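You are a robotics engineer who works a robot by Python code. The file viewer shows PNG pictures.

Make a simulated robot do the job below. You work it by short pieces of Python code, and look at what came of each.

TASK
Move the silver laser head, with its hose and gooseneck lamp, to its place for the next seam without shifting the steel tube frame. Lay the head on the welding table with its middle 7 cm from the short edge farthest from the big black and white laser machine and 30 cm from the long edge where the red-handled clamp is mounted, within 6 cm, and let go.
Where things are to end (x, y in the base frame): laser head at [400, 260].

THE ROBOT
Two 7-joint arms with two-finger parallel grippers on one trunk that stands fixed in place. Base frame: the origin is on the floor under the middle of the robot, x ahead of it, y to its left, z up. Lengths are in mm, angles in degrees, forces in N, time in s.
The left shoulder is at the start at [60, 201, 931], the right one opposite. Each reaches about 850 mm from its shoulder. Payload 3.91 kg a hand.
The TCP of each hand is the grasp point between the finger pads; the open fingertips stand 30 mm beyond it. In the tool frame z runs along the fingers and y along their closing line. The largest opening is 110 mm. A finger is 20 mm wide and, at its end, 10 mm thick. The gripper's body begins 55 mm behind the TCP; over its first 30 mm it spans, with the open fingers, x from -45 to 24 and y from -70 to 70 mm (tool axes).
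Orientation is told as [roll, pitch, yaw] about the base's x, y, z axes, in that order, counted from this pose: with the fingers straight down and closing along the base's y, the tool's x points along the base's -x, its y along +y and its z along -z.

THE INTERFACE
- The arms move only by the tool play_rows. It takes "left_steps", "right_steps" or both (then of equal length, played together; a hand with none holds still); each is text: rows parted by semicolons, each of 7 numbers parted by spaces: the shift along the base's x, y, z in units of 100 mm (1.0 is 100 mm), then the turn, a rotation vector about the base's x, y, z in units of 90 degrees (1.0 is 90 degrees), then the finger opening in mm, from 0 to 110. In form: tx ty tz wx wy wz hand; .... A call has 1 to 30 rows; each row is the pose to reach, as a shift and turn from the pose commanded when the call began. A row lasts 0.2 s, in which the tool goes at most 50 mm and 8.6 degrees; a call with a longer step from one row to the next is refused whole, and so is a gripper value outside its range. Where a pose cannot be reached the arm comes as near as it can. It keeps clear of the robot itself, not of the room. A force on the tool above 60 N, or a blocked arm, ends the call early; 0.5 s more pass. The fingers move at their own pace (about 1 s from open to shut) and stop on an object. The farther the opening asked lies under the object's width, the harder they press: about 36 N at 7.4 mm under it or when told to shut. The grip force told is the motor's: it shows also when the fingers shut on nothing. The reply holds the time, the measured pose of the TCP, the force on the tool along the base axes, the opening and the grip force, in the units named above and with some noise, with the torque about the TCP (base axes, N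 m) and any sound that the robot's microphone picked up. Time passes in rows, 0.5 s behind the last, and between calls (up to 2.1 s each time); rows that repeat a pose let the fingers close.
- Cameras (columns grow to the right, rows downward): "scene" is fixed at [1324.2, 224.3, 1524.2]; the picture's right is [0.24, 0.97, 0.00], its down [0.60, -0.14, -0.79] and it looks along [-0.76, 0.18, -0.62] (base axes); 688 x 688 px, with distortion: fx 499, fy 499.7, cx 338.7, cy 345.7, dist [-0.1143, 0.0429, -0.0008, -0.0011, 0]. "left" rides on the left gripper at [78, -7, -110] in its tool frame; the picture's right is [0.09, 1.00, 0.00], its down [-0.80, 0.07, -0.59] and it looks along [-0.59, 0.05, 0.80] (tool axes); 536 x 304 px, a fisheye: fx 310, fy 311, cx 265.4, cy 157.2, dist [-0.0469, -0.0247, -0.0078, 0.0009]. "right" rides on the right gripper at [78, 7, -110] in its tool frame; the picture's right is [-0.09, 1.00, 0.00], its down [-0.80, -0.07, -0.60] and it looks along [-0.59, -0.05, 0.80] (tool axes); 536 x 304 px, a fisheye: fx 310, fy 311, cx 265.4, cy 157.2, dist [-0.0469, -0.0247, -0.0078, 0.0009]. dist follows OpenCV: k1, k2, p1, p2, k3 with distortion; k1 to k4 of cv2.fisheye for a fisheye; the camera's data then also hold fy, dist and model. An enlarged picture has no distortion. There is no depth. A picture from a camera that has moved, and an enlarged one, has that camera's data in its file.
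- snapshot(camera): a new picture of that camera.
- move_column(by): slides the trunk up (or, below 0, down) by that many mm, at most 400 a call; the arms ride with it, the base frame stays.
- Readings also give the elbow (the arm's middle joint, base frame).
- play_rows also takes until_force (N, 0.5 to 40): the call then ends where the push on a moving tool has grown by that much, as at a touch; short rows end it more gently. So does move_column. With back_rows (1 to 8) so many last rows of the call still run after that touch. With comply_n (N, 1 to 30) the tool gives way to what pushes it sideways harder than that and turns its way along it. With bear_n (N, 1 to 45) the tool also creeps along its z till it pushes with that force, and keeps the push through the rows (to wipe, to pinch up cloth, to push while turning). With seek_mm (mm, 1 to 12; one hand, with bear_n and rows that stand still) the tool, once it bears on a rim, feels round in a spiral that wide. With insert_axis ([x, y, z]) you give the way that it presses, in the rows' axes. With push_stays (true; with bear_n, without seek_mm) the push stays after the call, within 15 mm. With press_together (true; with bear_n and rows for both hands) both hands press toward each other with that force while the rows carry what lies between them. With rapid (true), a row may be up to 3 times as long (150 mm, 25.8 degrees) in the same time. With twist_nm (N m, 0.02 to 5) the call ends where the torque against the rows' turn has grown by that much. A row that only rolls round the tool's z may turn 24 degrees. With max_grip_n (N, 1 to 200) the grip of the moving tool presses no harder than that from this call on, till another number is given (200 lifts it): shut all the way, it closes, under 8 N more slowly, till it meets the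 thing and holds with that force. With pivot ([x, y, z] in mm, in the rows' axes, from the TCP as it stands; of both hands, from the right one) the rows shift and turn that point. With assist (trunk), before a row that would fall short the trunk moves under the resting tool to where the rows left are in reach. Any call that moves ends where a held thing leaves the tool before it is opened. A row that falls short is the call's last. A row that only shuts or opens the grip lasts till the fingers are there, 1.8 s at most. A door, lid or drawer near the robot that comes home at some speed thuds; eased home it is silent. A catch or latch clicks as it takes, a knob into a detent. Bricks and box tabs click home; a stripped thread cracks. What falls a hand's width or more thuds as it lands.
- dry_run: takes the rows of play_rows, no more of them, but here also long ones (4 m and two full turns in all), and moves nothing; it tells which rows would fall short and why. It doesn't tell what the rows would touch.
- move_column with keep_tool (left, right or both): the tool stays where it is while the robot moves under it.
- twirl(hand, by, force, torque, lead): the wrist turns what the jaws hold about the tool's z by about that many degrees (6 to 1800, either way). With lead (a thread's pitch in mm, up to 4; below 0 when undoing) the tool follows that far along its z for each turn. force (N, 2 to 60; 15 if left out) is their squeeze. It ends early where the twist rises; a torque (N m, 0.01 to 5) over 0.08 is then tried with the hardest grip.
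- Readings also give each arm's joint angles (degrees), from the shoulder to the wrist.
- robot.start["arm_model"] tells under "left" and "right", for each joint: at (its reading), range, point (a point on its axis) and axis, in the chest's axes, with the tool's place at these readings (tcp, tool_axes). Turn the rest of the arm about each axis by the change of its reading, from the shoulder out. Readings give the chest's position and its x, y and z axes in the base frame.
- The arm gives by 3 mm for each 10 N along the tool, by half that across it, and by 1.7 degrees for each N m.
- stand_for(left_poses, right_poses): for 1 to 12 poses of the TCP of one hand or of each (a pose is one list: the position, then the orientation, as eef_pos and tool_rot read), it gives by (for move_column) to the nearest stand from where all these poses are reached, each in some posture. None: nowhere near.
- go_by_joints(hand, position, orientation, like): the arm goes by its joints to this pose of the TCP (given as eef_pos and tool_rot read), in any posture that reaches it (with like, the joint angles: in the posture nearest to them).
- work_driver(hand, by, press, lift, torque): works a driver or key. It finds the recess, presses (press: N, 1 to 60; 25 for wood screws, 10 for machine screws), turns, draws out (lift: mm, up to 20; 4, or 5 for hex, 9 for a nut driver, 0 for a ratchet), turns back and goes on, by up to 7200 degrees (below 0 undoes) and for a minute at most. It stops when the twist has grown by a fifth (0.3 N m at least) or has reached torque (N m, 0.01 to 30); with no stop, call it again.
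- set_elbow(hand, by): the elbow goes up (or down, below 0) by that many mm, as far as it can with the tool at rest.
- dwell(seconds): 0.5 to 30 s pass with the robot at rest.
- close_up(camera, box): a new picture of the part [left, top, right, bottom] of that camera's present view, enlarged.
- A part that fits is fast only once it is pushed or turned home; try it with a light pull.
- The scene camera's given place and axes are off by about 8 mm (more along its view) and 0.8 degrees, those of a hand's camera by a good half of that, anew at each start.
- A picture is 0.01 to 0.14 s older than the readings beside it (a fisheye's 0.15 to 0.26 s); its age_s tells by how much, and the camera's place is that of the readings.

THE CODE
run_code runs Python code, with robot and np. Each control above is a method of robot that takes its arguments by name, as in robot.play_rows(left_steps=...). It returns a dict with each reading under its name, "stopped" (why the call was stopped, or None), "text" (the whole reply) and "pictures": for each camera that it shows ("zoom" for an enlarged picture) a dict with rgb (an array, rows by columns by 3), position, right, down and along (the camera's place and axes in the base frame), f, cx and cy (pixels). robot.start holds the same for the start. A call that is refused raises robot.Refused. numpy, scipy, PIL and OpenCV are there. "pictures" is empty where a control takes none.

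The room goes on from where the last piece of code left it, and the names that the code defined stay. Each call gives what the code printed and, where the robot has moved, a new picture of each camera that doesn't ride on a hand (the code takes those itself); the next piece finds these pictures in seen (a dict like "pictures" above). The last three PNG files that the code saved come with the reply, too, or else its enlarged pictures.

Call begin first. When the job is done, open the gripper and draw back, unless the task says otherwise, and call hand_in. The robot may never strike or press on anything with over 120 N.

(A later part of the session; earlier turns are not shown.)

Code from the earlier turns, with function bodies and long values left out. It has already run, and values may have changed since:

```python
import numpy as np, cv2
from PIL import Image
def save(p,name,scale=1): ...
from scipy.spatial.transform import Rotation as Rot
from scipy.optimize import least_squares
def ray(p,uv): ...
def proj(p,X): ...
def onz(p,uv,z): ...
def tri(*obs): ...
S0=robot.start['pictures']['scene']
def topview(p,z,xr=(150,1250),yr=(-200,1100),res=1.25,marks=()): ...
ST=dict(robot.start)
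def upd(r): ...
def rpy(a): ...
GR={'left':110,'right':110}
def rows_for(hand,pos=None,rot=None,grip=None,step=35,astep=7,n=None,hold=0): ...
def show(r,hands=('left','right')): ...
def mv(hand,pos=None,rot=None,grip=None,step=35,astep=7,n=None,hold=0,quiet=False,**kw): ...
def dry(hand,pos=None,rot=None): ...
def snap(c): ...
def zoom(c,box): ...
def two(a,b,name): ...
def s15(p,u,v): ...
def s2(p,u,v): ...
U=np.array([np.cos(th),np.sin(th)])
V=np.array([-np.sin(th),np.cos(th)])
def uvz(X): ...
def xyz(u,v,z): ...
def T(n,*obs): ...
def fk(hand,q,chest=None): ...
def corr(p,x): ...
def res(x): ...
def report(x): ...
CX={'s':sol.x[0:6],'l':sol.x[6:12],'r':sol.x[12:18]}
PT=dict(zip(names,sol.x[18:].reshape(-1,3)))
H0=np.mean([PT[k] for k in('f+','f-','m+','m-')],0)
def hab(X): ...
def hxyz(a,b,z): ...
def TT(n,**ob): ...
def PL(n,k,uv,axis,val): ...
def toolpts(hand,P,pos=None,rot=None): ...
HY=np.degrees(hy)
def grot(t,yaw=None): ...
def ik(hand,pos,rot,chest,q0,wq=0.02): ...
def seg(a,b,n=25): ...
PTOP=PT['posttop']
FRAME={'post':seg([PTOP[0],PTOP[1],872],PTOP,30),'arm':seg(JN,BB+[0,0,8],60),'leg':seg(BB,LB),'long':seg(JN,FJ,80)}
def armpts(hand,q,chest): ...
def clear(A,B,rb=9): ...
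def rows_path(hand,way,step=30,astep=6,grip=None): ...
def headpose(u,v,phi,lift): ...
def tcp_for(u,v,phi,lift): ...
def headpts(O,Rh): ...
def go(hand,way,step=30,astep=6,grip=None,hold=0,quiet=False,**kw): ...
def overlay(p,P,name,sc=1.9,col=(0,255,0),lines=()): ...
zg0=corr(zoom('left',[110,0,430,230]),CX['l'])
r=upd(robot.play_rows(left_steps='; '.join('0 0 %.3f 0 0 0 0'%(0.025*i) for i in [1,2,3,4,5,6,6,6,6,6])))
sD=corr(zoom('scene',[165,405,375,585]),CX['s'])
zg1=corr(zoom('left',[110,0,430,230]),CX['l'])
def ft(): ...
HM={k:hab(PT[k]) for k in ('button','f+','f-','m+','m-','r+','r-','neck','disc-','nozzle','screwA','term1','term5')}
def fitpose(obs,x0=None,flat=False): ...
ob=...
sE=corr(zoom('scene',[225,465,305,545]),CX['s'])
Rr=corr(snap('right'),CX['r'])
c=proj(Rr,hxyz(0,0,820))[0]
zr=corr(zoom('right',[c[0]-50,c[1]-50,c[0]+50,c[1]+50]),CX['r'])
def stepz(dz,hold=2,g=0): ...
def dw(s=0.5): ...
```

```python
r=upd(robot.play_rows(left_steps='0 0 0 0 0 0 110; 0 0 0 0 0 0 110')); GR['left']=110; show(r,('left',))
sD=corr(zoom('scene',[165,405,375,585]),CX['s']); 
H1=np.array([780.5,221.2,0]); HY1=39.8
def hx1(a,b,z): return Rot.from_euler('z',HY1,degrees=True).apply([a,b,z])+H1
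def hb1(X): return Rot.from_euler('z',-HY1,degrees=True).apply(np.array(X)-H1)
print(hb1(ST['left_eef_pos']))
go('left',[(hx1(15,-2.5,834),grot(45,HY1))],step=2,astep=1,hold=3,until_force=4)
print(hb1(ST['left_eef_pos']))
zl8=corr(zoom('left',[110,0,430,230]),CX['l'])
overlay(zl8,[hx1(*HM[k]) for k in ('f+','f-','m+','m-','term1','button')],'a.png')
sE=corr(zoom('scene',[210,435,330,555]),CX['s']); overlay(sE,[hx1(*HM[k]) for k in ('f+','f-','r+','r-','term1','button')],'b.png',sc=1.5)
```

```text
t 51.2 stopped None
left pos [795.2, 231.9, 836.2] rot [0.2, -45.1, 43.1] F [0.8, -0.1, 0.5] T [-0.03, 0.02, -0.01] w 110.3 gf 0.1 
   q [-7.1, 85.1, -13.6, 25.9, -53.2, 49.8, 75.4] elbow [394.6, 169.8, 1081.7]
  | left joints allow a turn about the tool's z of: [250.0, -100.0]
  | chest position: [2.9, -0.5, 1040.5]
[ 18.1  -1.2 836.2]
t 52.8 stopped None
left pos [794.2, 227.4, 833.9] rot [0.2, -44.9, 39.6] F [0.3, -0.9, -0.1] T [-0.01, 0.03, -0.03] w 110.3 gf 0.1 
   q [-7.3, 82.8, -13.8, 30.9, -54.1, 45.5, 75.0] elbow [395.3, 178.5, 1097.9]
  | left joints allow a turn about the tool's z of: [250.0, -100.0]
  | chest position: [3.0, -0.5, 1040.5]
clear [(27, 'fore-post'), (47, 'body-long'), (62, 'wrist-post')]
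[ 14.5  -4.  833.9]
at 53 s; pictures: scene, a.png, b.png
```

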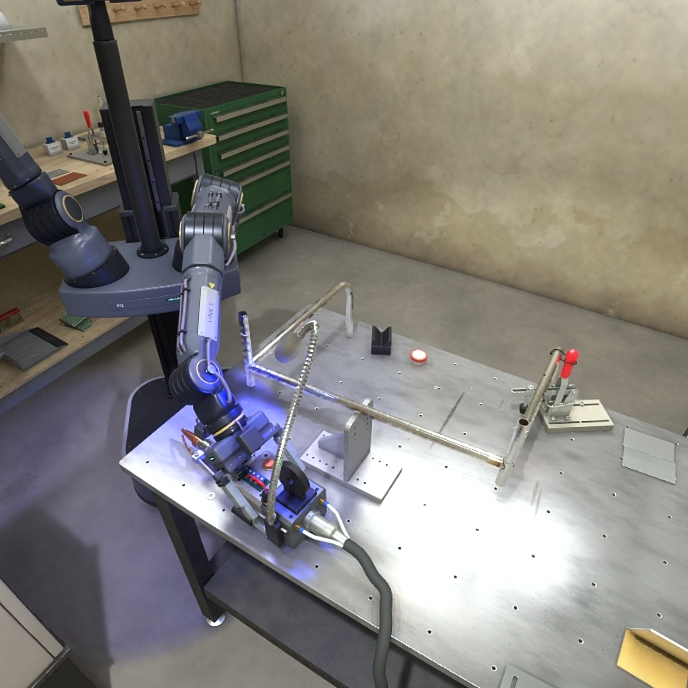

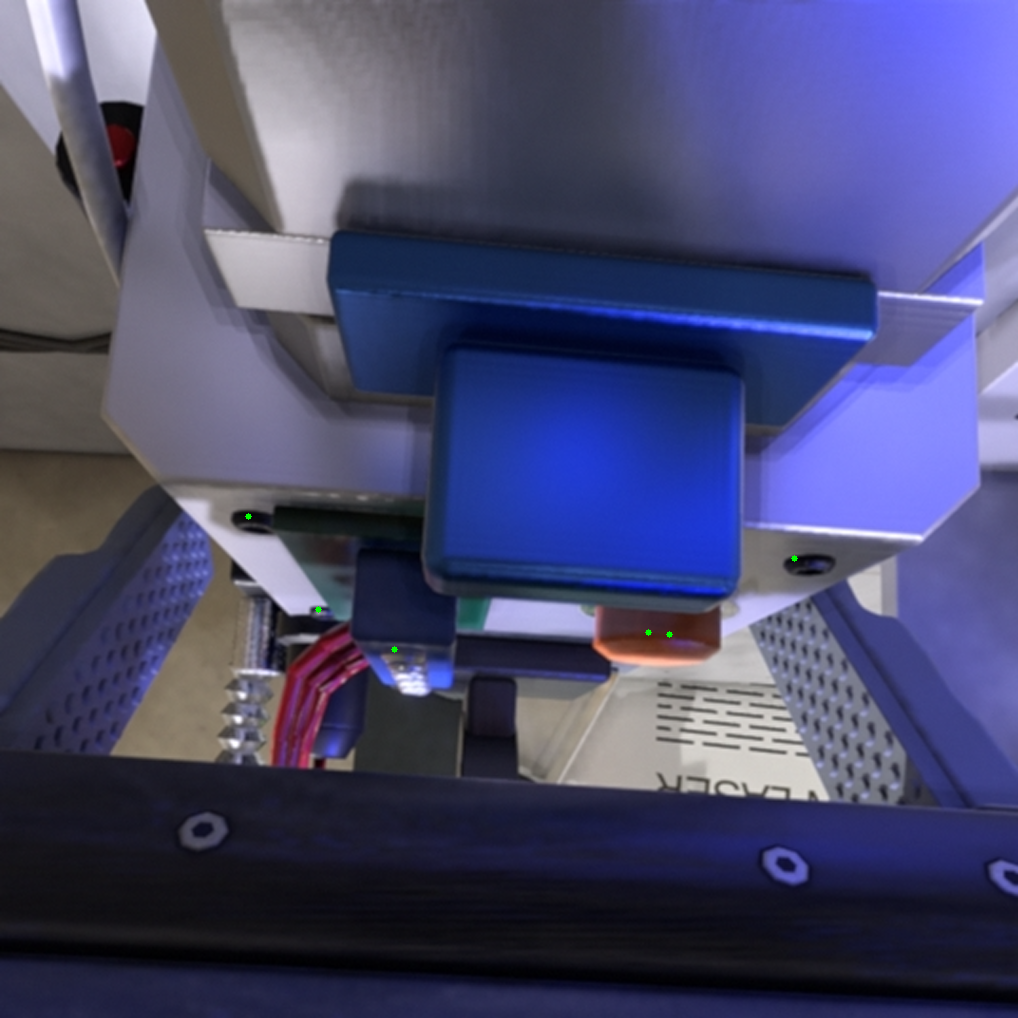

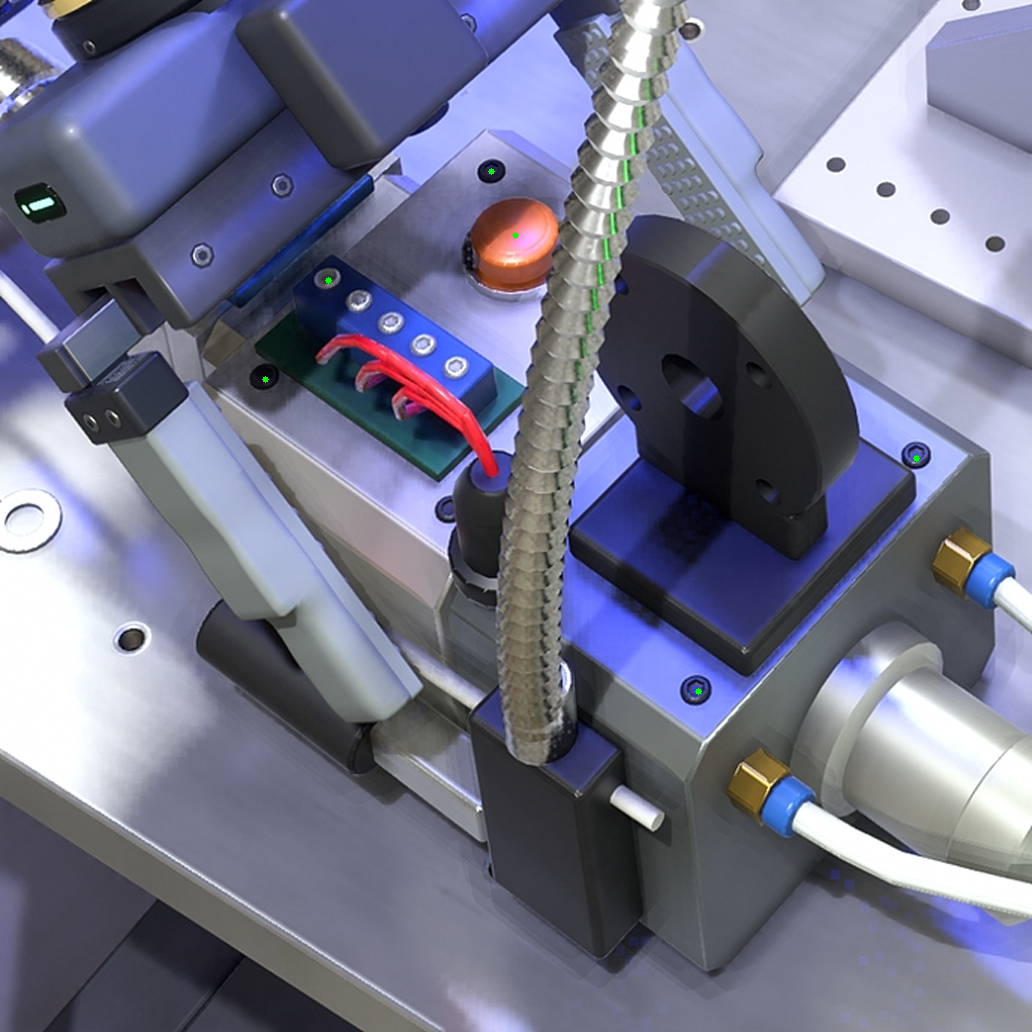

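```python
go('left',[(hx1(16,-2,818.5),grot(45,HY1))],step=3,astep=1,hold=2,until_force=4)
print(hb1(ST['left_eef_pos']))
r=upd(robot.play_rows(left_steps='0 0 0 0 0 0 0; 0 0 0 0 0 0 0; 0 0 0 0 0 0 0')); GR['left']=0; show(r,('left',))
zs=[corr(zoom('left',[110,0,430,230]),CX['l'])]
for i in range(4):
    stepz(2.5,hold=3); ft()
    zs.append(corr(zoom('left',[110,0,430,230]),CX['l']))
    if ST['left_force'][2]<-28: break
Image.fromarray(np.hstack([zs[0]['rgb'],zs[-1]['rgb']]).astype(np.uint8)).save('a.png')
```

```text
t 54.6 stopped None
left pos [792.6, 229.7, 818.9] rot [-0.3, -45.2, 39.9] F [-0.9, -0.3, 0.3] T [0.02, -0.03, 0.01] w 110.3 gf 0.0 
   q [-6.8, 84.4, -14.6, 30.6, -54.4, 44.0, 76.6] elbow [395.4, 178.2, 1086.0]
  | left joints allow a turn about the tool's z of: [250.0, -100.0]
  | chest position: [3.0, -0.5, 1040.5]
clear [(26, 'fore-post'), (50, 'body-long'), (55, 'fore-arm')]
[ 14.7  -1.2 818.9]
t 56.0 stopped None
left pos [792.4, 229.2, 819.0] rot [-0.2, -45.1, 40.0] F [1.7, -1.8, -0.3] T [-0.11, -0.19, -0.08] w 101.6 gf 36.0 
   q [-6.8, 84.2, -14.6, 30.9, -54.4, 43.9, 76.6] elbow [394.5, 174.5, 1088.1]
  | left joints allow a turn about the tool's z of: [250.0, -100.0]
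  | chest position: [3.2, -0.7, 1040.5]
dz 2.5 z 819.0 F [-1.7, -2.2, -5.9] mean [-0.76, -1.21, -3.7] T [0.02, -0.13, 0.08] w 101.6 None
F head axes [-2.7 -0.6 -5.9] T [-0.07, -0.11, 0.08]
dz 2.5 z 819.0 F [1.4, -2.4, -9.3] mean [0.98, -2.92, -10.35] T [-0.04, 0.14, 0.07] w 101.6 None
F head axes [-0.5 -2.7 -9.3] T [0.06, 0.13, 0.07]
dz 2.5 z 818.5 F [0.2, -0.1, -20.6] mean [-0.16, -1.17, -18.02] T [-0.05, -0.08, -0.14] w 101.6 None
F head axes [  0.1  -0.2 -20.6] T [-0.09, -0.03, -0.14]
dz 2.5 z 821.4 F [-0.2, -0.5, -23.2] mean [0.2, -0.17, -22.74] T [-0.09, 0.04, -0.08] w 101.6 None
F head axes [ -0.5  -0.3 -23.2] T [-0.04, 0.09, -0.08]
at 59 s; pictures: scene, a.png
```

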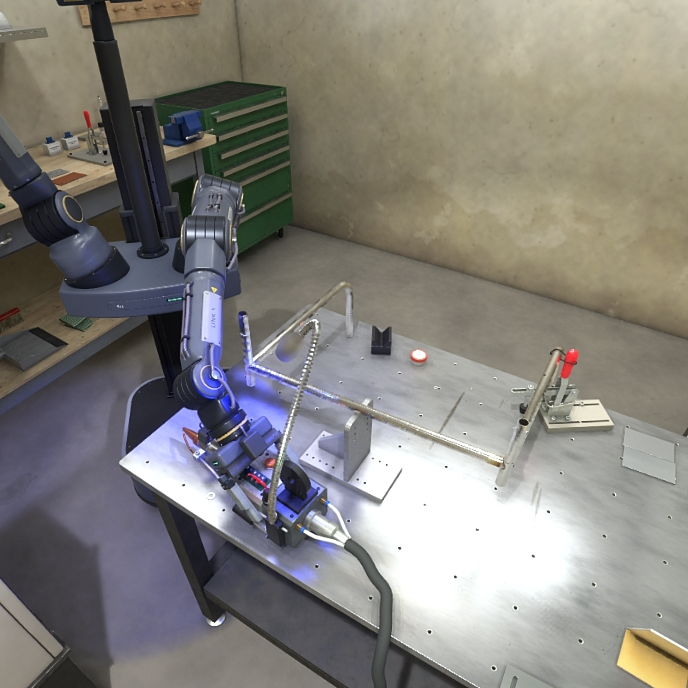

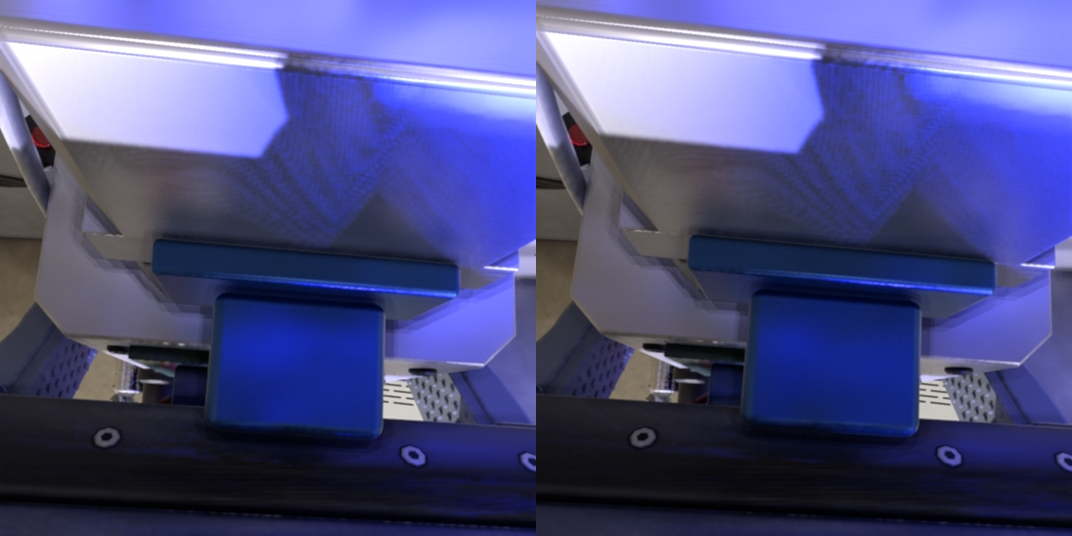

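```python
def slip(ref=None):
    z=corr(zoom('left',[110,0,430,230]),CX['l']); ref=zs[0] if ref is None else ref
    g=lambda p:cv2.GaussianBlur(cv2.cvtColor(p['rgb'].astype(np.uint8),cv2.COLOR_RGB2GRAY),(0,0),1).astype(np.float32)
    A,B=g(ref),g(z); out=[]
    for (x,y) in [(160,250),(450,280),(120,348),(420,372),(45,305)]:
        t=A[y-16:y+16,x-16:x+16]; w=B[max(0,y-110):y+50,max(0,x-45):x+45]
        m=cv2.matchTemplate(w,t,cv2.TM_CCOEFF_NORMED); _,mx,_,l=cv2.minMaxLoc(m)
        out.append((l[0]+max(0,x-45)+16-x,l[1]+max(0,y-110)+16-y,round(mx,2)))
    print('slip px',out); return z
slip(); dw(1.0); slip()
stepz(2.5,hold=3); ft(); slip(); dw(1.0); z=slip()
Image.fromarray(np.hstack([zs[0]['rgb'],z['rgb']]).astype(np.uint8)).save('a.png')
sD=corr(zoom('scene',[165,405,375,585]),CX['s']); save(sD,'b.png',1.5)
```

```text
slip px [(0, -4, 0.99), (0, -3, 0.99), (-1, -2, 0.99), (0, -1, 0.97), (1, -1, 1.0)]
dwell z 821.4 F [-0.7, -0.4, -23.1] mean [0.06, 0.06, -22.74] T [-0.1, 0.03, -0.07] w 101.5
slip px [(0, -4, 1.0), (0, -3, 0.99), (0, -2, 0.99), (0, -1, 0.97), (1, -1, 1.0)]
dz 2.5 z 828.8 F [-0.1, -0.5, -23.8] mean [0.17, -0.24, -23.14] T [-0.12, 0.07, -0.08] w 101.6 None
F head axes [ -0.4  -0.3 -23.8] T [-0.05, 0.13, -0.08]
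slip px [(2, -1, 0.98), (1, 2, 0.98), (0, -2, 1.0), (0, 0, 0.93), (1, -1, 1.0)]
dwell z 829.0 F [0.0, 0.0, -23.5] mean [0.37, -0.34, -23.24] T [-0.05, 0.05, -0.13] w 101.5
slip px [(2, 1, 0.99), (1, 5, 0.98), (1, -2, 0.99), (0, 1, 0.93), (1, -1, 1.0)]
at 62 s; pictures: scene, a.png, b.png
```

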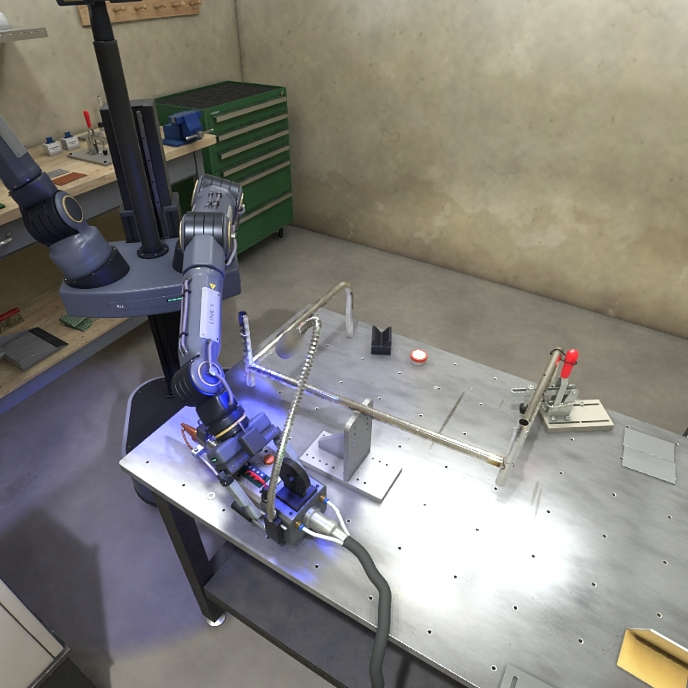

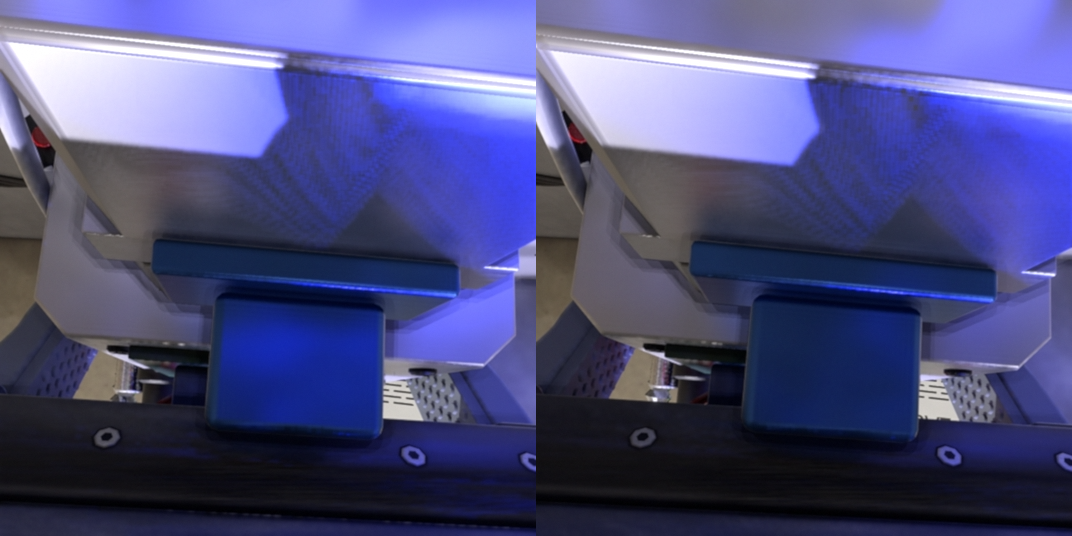

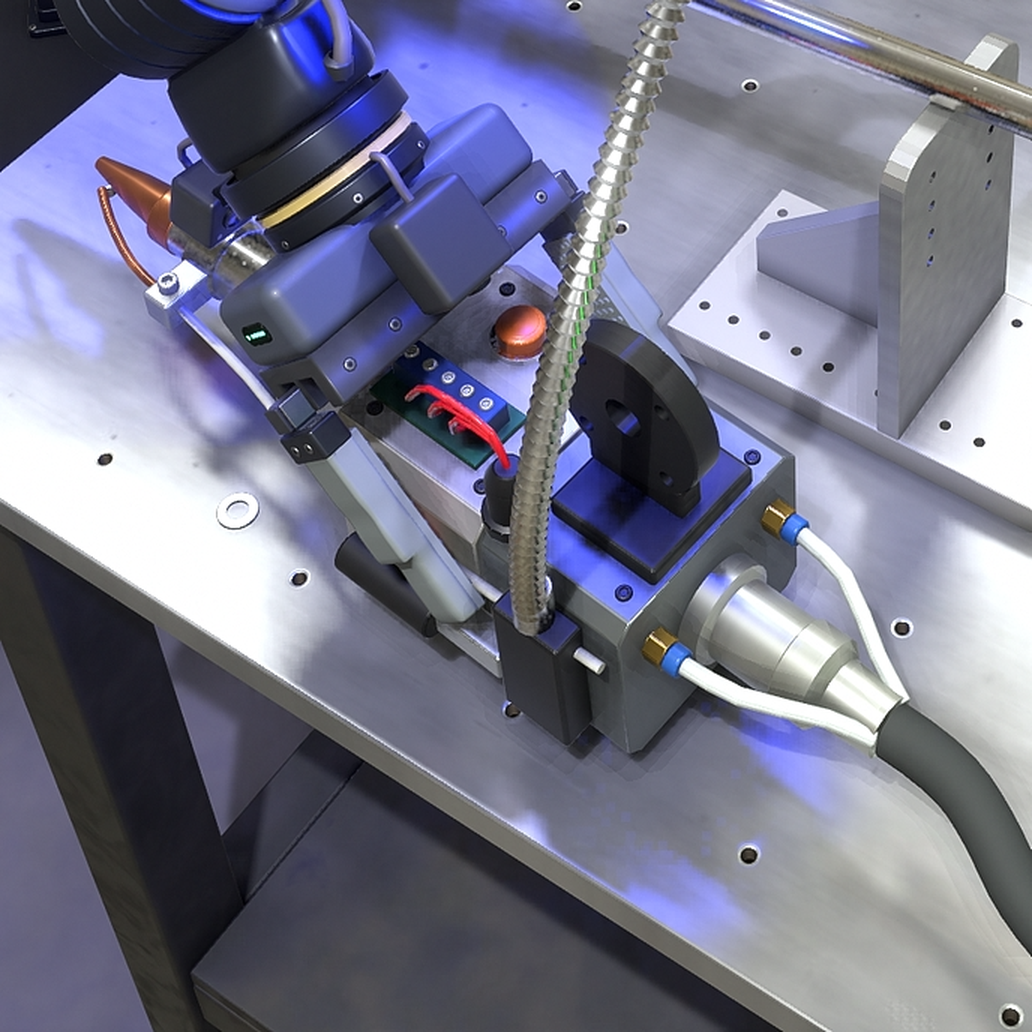

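```python
def smooth(du=0,dv=0,dz=0,dyaw=0,n=15,hold=1,dpitch=0,**kw):
    d=np.r_[du*U+dv*V,dz]; rows=[]
    yaw=np.radians(ST['left_tool_rot'][2]); bax=np.array([-np.sin(yaw),np.cos(yaw),0])
    Rt=Rot.from_euler('z',dyaw,degrees=True)*Rot.from_rotvec(bax*dpitch,degrees=True); rv=Rt.as_rotvec(degrees=True)
    w=np.minimum(1,np.minimum(np.arange(1,n+1),np.arange(n,0,-1))/min(4,(n+1)/2)); ss=np.cumsum(w)/w.sum()
    for s in list(ss)+[1]*hold:
        rows.append(' '.join('%.5f'%x for x in [*(d*s/100),*(rv*s/90),GR['left']]))
    r=upd(robot.play_rows(left_steps='; '.join(rows),**kw))
    print('t',r['t'],'stop',r['stopped'],'uvz',uvz(r['left_eef_pos']),'rot',r['left_tool_rot'],'w',r['left_width'],'q',r['left_joint angles'])
    for ln in r['text'].split('\n'):
        if 'sound' in ln or 'heard' in ln or 'short' in ln: print('  |',ln)
    ft(); print('clear',clear(armpts('left',r['left_joint angles'],r['chest position']),FRAME))
    return r
def look(name='b.png',half=110):
    c=proj(corr(S0,CX['s']),np.array(ST['left_eef_pos']))[0]
    z=corr(zoom('scene',[c[0]-half,c[1]-half,c[0]+half,c[1]+half]),CX['s']); save(z,name,1.5); return z
slip()
smooth(du=-40,dv=-3,n=14,until_force=7)
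z=slip(); Image.fromarray(np.hstack([zs[0]['rgb'],z['rgb']]).astype(np.uint8)).save('a.png')
sD=look()
```

```text
slip px [(2, 1, 0.99), (1, 5, 0.98), (1, -2, 0.99), (0, 1, 0.93), (1, -1, 1.0)]
t 65.9 stop None uvz [280.7  80.2 829.9] rot [-0.1, -44.8, 39.9] w 101.5 q [-13.1, 78.3, -18.1, 44.5, -56.2, 41.9, 85.4]
F head axes [  0.3  -0.5 -22.8] T [-0.02, 0.17, -0.14]
clear [(46, 'body-long'), (56, 'body-post'), (57, 'fore-post')]
slip px [(2, 0, 0.97), (1, 5, 0.99), (1, -2, 0.98), (0, 1, 0.88), (1, -1, 0.99)]
at 66 s; pictures: scene, a.png, b.png
```

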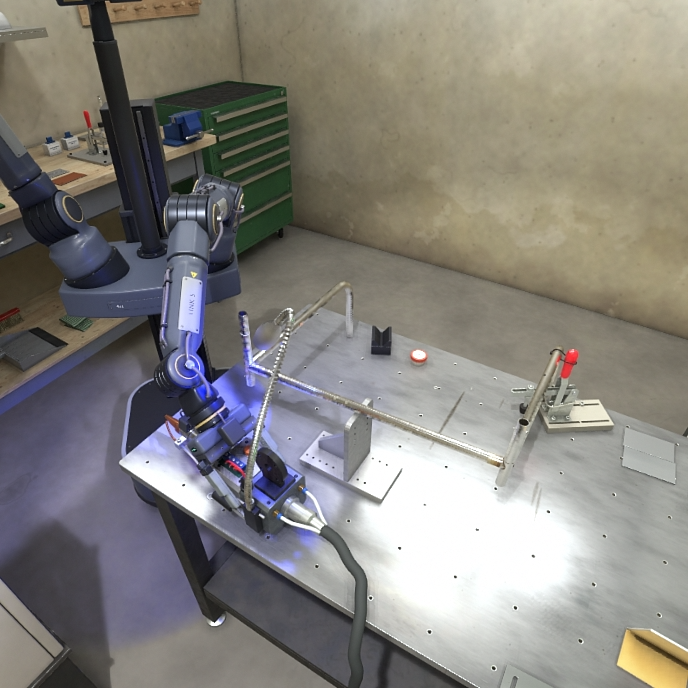

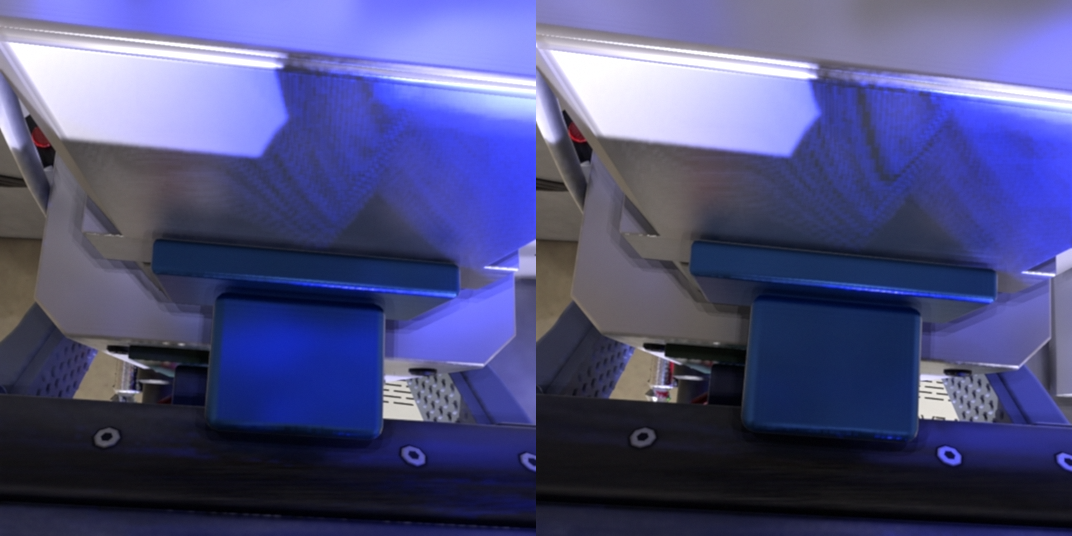

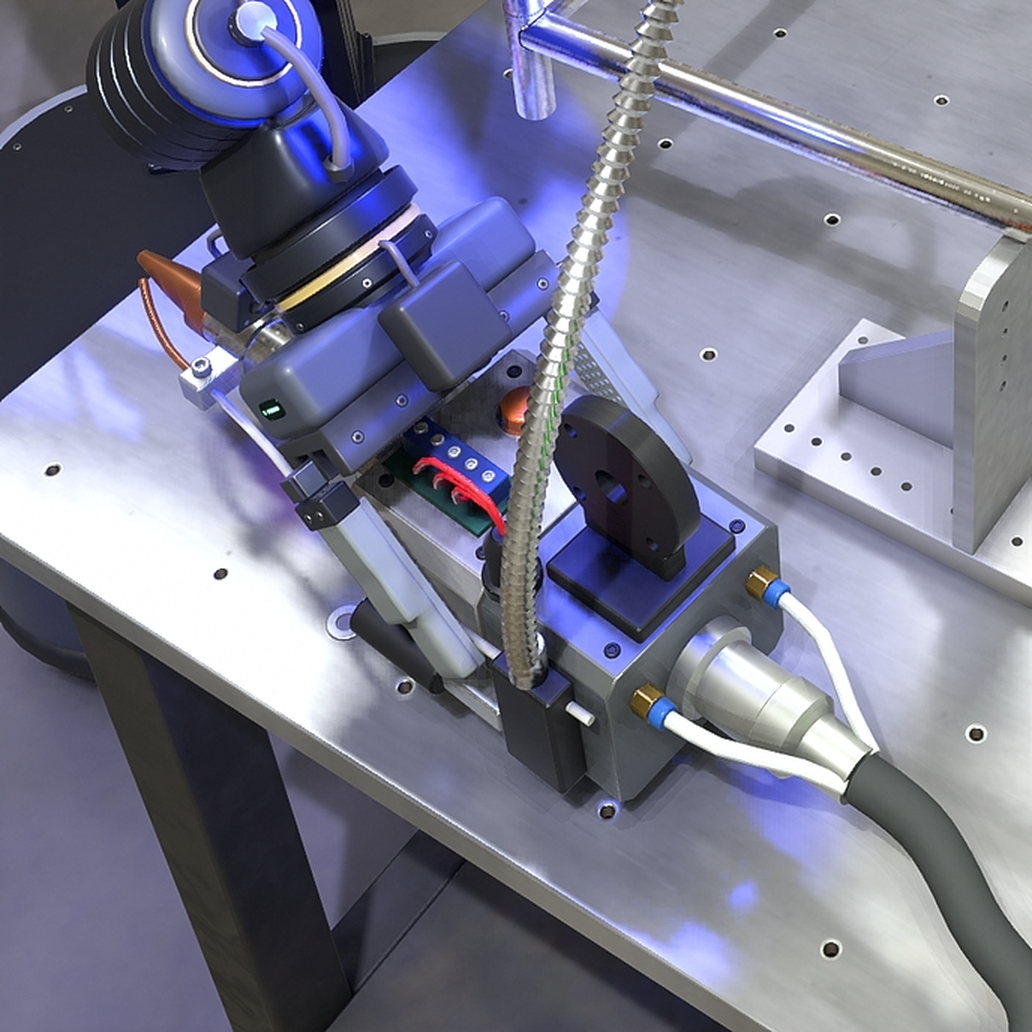

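```python
smooth(du=-55,dv=-3,dz=4,n=18,until_force=7)
z=slip()
sD=look()
Rr=corr(snap('right'),CX['r']); c=proj(Rr,xyz(190,170,1030))[0]; print(c)
zr=corr(zoom('right',[c[0]-60,c[1]-60,c[0]+60,c[1]+60]),CX['r']); save(zr,'a.png',1.5)
```

```text
t 70.3 stop None uvz [225.7  77.3 836.3] rot [-0.1, -45.1, 40.1] w 101.5 q [-19.6, 74.5, -19.4, 56.3, -60.6, 41.6, 96.1]
F head axes [  0.1   0.7 -22.4] T [-0.01, 0.15, -0.08]
clear [(42, 'body-long'), (42, 'body-post'), (43, 'body-arm')]
slip px [(4, 7, 0.94), (0, 16, 0.96), (1, 0, 0.84), (-1, 3, 0.78), (1, 0, 0.99)]
[330.2 194.6]
at 71 s; pictures: scene, b.png, a.png
```

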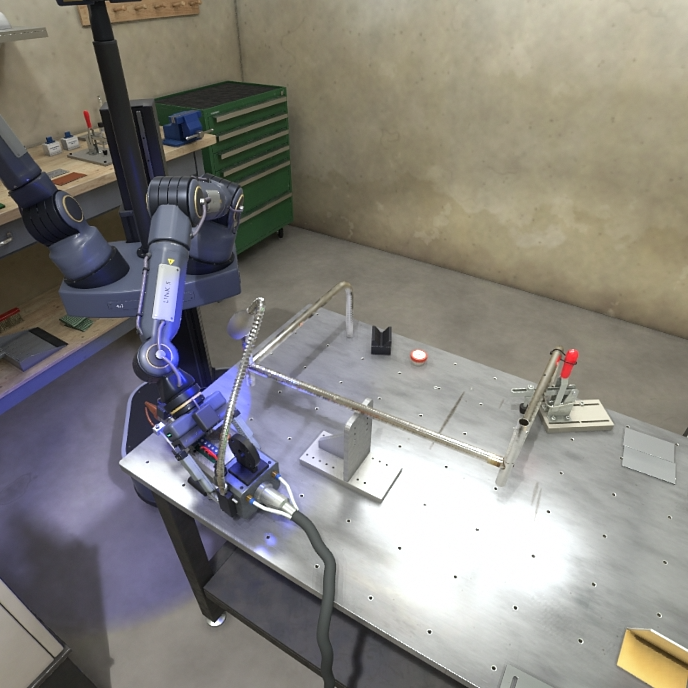

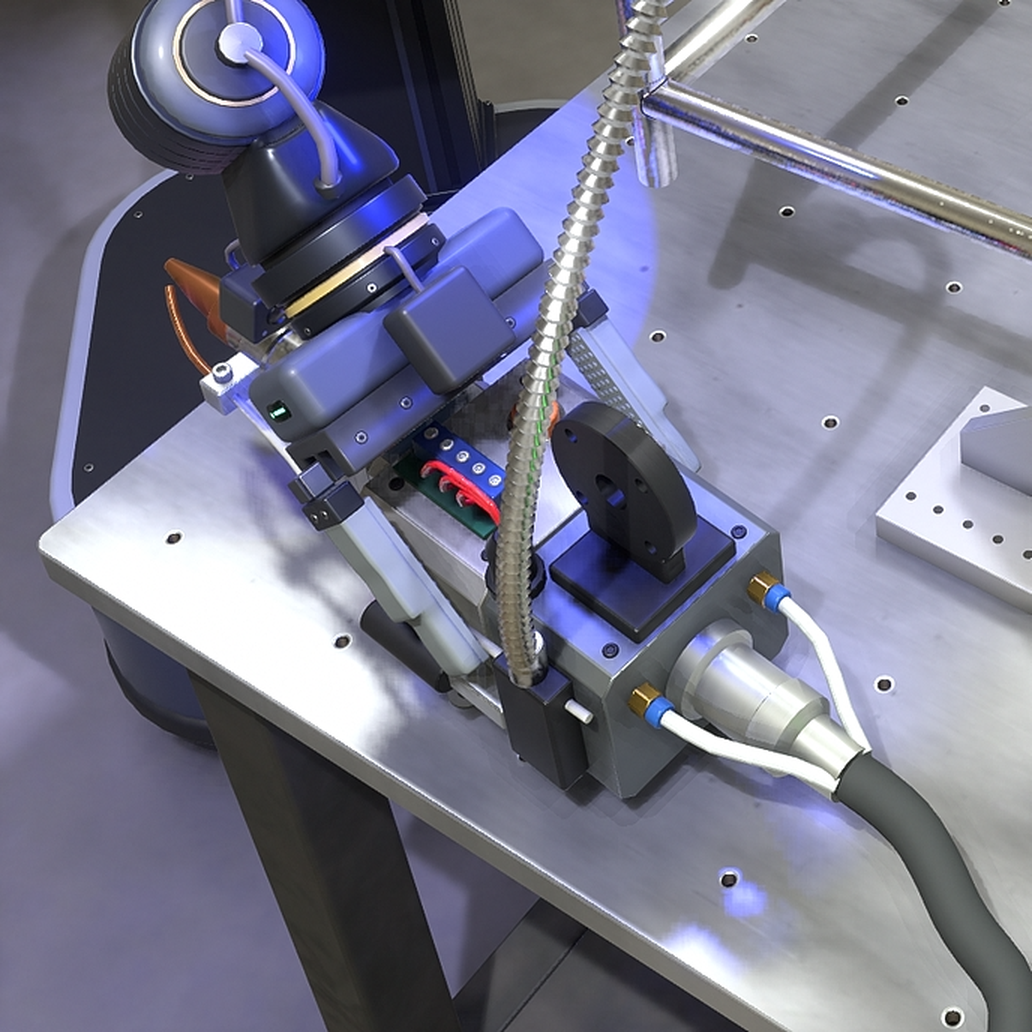

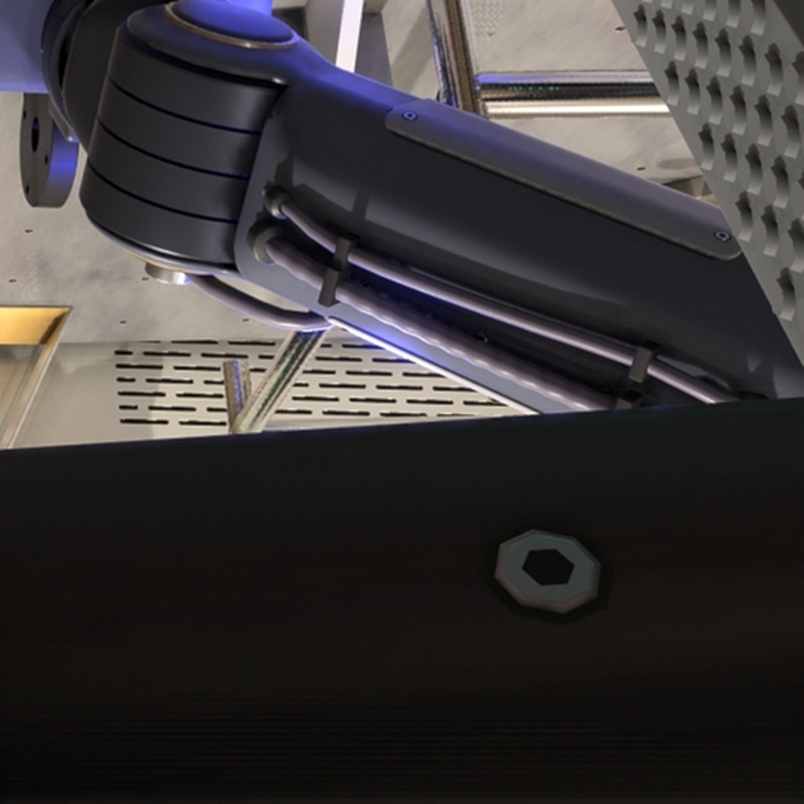

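```python
sF=corr(zoom('scene',[205,280,295,370]),CX['s']); save(sF,'a.png',1.5)
x=fitpose([(sD,1.5,{'f-':(396,484),'r+':(738,532),'r-':(610,651),'screwA':(222,372),'nozzle':(168,264),'term1':(431,433),'term5':(495,480),'disc-':(608,492)})])
def hp(x,P): return Rot.from_euler('xyz',x[3:6],degrees=True).apply(np.array(P,float)-[0,0,749])+x[:3]+[0,0,749]
print('lamp mouth',uvz(hp(x,[-19.6,81.4,1035.8])),'neck',uvz(hp(x,HM['neck'])),'post',uvz(PTOP))
print('rear bottom',uvz(hp(x,[98,-41,749])),uvz(hp(x,[98,41,749])),'front',uvz(hp(x,[-35,-41,749])))
overlay(sF,[hp(x,[-19.6,81.4,1035.8]),hp(x,HM['neck']),PTOP],'a.png',sc=1.5)
```

```text
pose [712.9 150.5  16.5   1.3   2.2  39.3] uv [207.5  82.8] rms 0.36
lamp mouth [ 205.9  158.2 1054.6] neck [ 243.4  152.9 1108.6] post [ 178.   216.3 1039.8]
rear bottom [301.3  33.2 760.7] [308.7 114.8 762.6] front [168.9  45.1 765.9]
at 71 s; pictures: a.png
```

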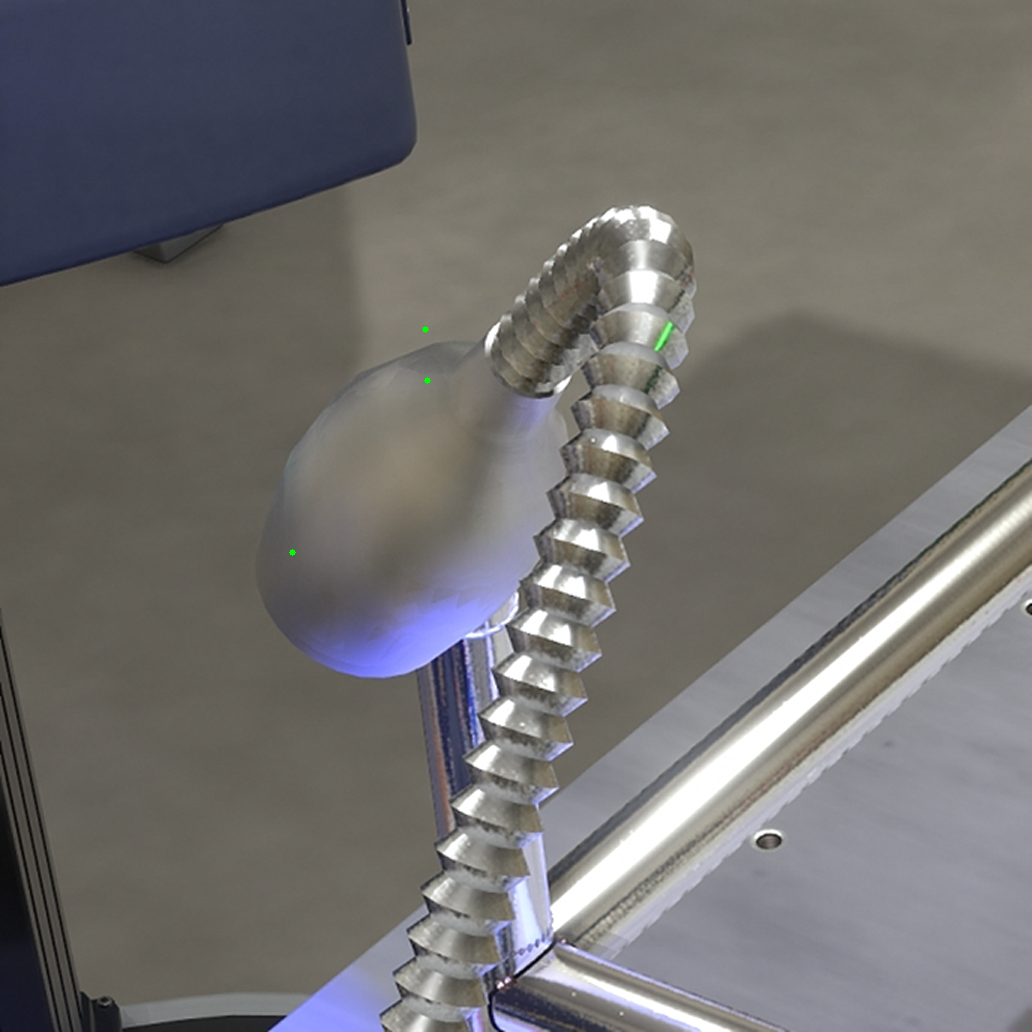

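```python
x=fitpose([(sD,1.5,{'f-':(396,484),'r+':(738,532),'r-':(610,651),'screwA':(222,372),'nozzle':(168,264),'term1':(431,433),'term5':(495,480),'disc-':(608,492)}),(sF,1.5,{'neck':(520,368)})])
print('lamp mouth',uvz(hp(x,[-19.6,81.4,1035.8])),'neck',uvz(hp(x,HM['neck'])))
print('rear bottom',uvz(hp(x,[98,-41,749])),uvz(hp(x,[98,41,749])),'front',uvz(hp(x,[-35,-41,749])))
smooth(du=-55,dv=-6,n=18,until_force=6)
z=slip(); Image.fromarray(np.hstack([zs[0]['rgb'],z['rgb']]).astype(np.uint8)).save('a.png')
sD=look()
```

```text
pose [703.5 145.3   3.4  -1.4   3.2  39.4] uv [197.1  85.7] rms 1.0
lamp mouth [ 201.4  174.  1037.8] neck [ 240.   171.3 1091.2]
rear bottom [291.   36.2 747.9] [298.1 117.8 745.9] front [158.7  48.  755.4]
t 75.2 stop None uvz [170.6  72.9 835.6] rot [-0.1, -45.1, 39.9] w 101.5 q [-26.6, 73.3, -21.3, 64.2, -61.4, 41.8, 103.9]
F head axes [  0.4  -0.8 -23.1] T [0.01, 0.19, -0.09]
clear [(53, 'body-post'), (58, 'body-arm'), (58, 'body-long')]
slip px [(3, 18, 0.93), (-1, 22, 0.91), (1, 1, 0.82), (-1, 5, 0.62), (1, 1, 0.99)]
at 75 s; pictures: scene, a.png, b.png
```

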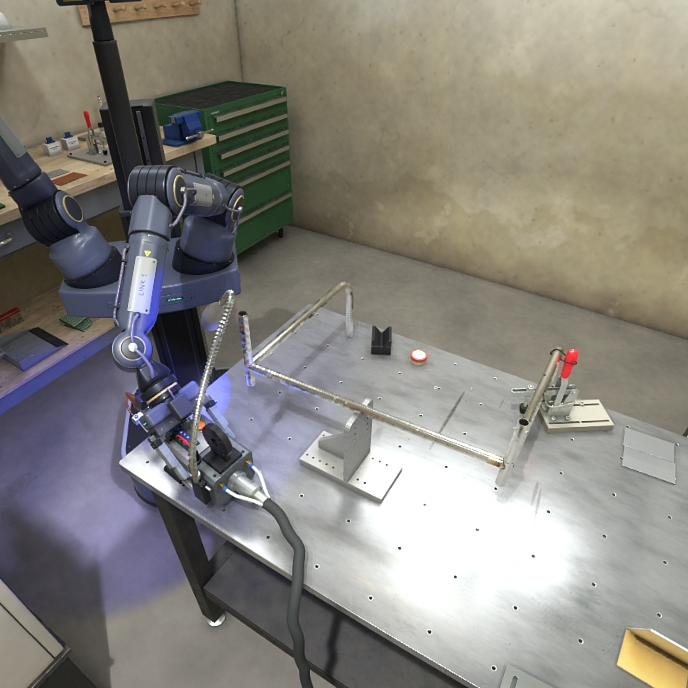

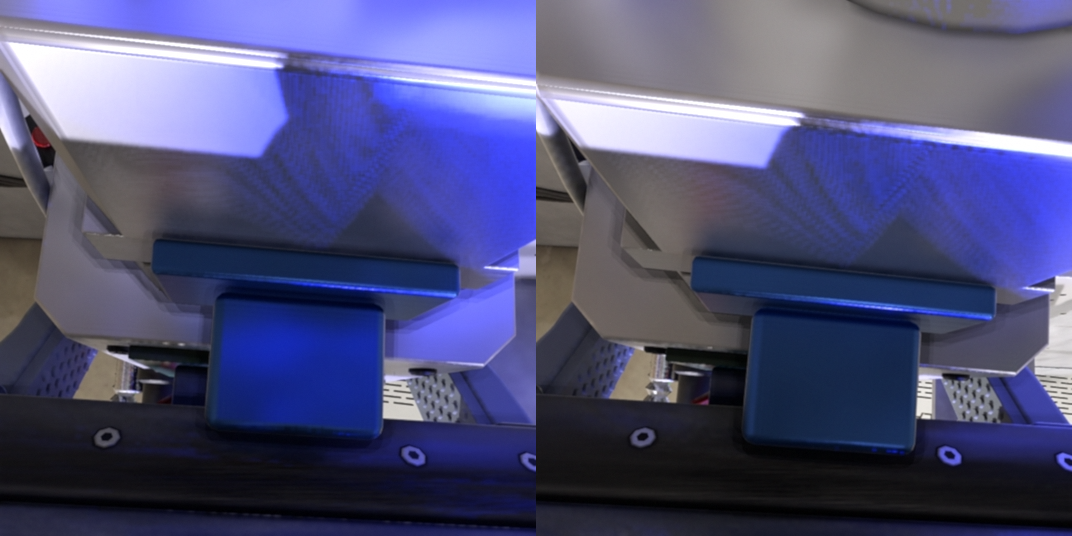

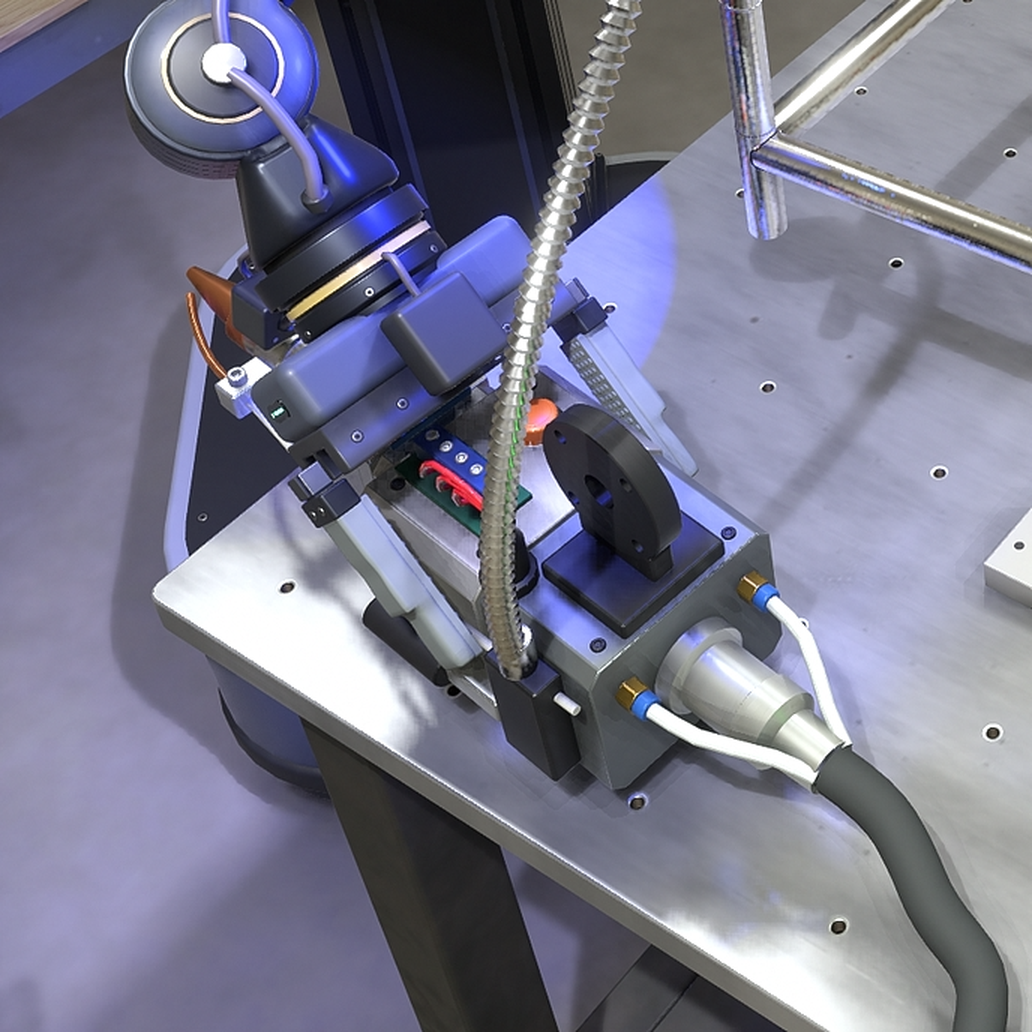

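```python
smooth(du=-50,dv=12,dpitch=-2.5,n=18,until_force=6)
z=slip()
if ST['left_force'][2]<-19:
    smooth(du=-48,dv=8,dyaw=-4,n=18,until_force=6)
    z=slip()
Image.fromarray(np.hstack([zs[0]['rgb'],z['rgb']]).astype(np.uint8)).save('a.png')
sD=look()
```

```text
t 79.1 stop None uvz [120.4  84.3 834.1] rot [-0.2, -47.4, 40.1] w 101.5 q [-35.1, 72.5, -25.5, 74.4, -64.4, 40.8, 115.8]
F head axes [  1.   -0.5 -23.7] T [-0.08, 0.22, -0.2]
clear [(66, 'body-post'), (72, 'body-arm'), (72, 'body-long')]
slip px [(4, 29, 0.94), (-2, 33, 0.85), (1, 5, 0.79), (-4, 8, 0.55), (-1, 3, 0.98)]
t 83.5 stop None uvz [ 71.5  90.1 835.4] rot [-0.3, -47.5, 36.5] w 101.5 q [-41.9, 71.1, -27.1, 83.0, -67.3, 37.9, 122.4]
F head axes [  0.9  -1.  -23.6] T [-0.05, 0.21, -0.17]
clear [(96, 'body-post'), (102, 'body-arm'), (102, 'body-long')]
slip px [(4, 34, 0.93), (23, 12, 0.67), (1, 5, 0.79), (-5, 9, 0.54), (-2, 3, 0.98)]
at 84 s; pictures: scene, a.png, b.png
```

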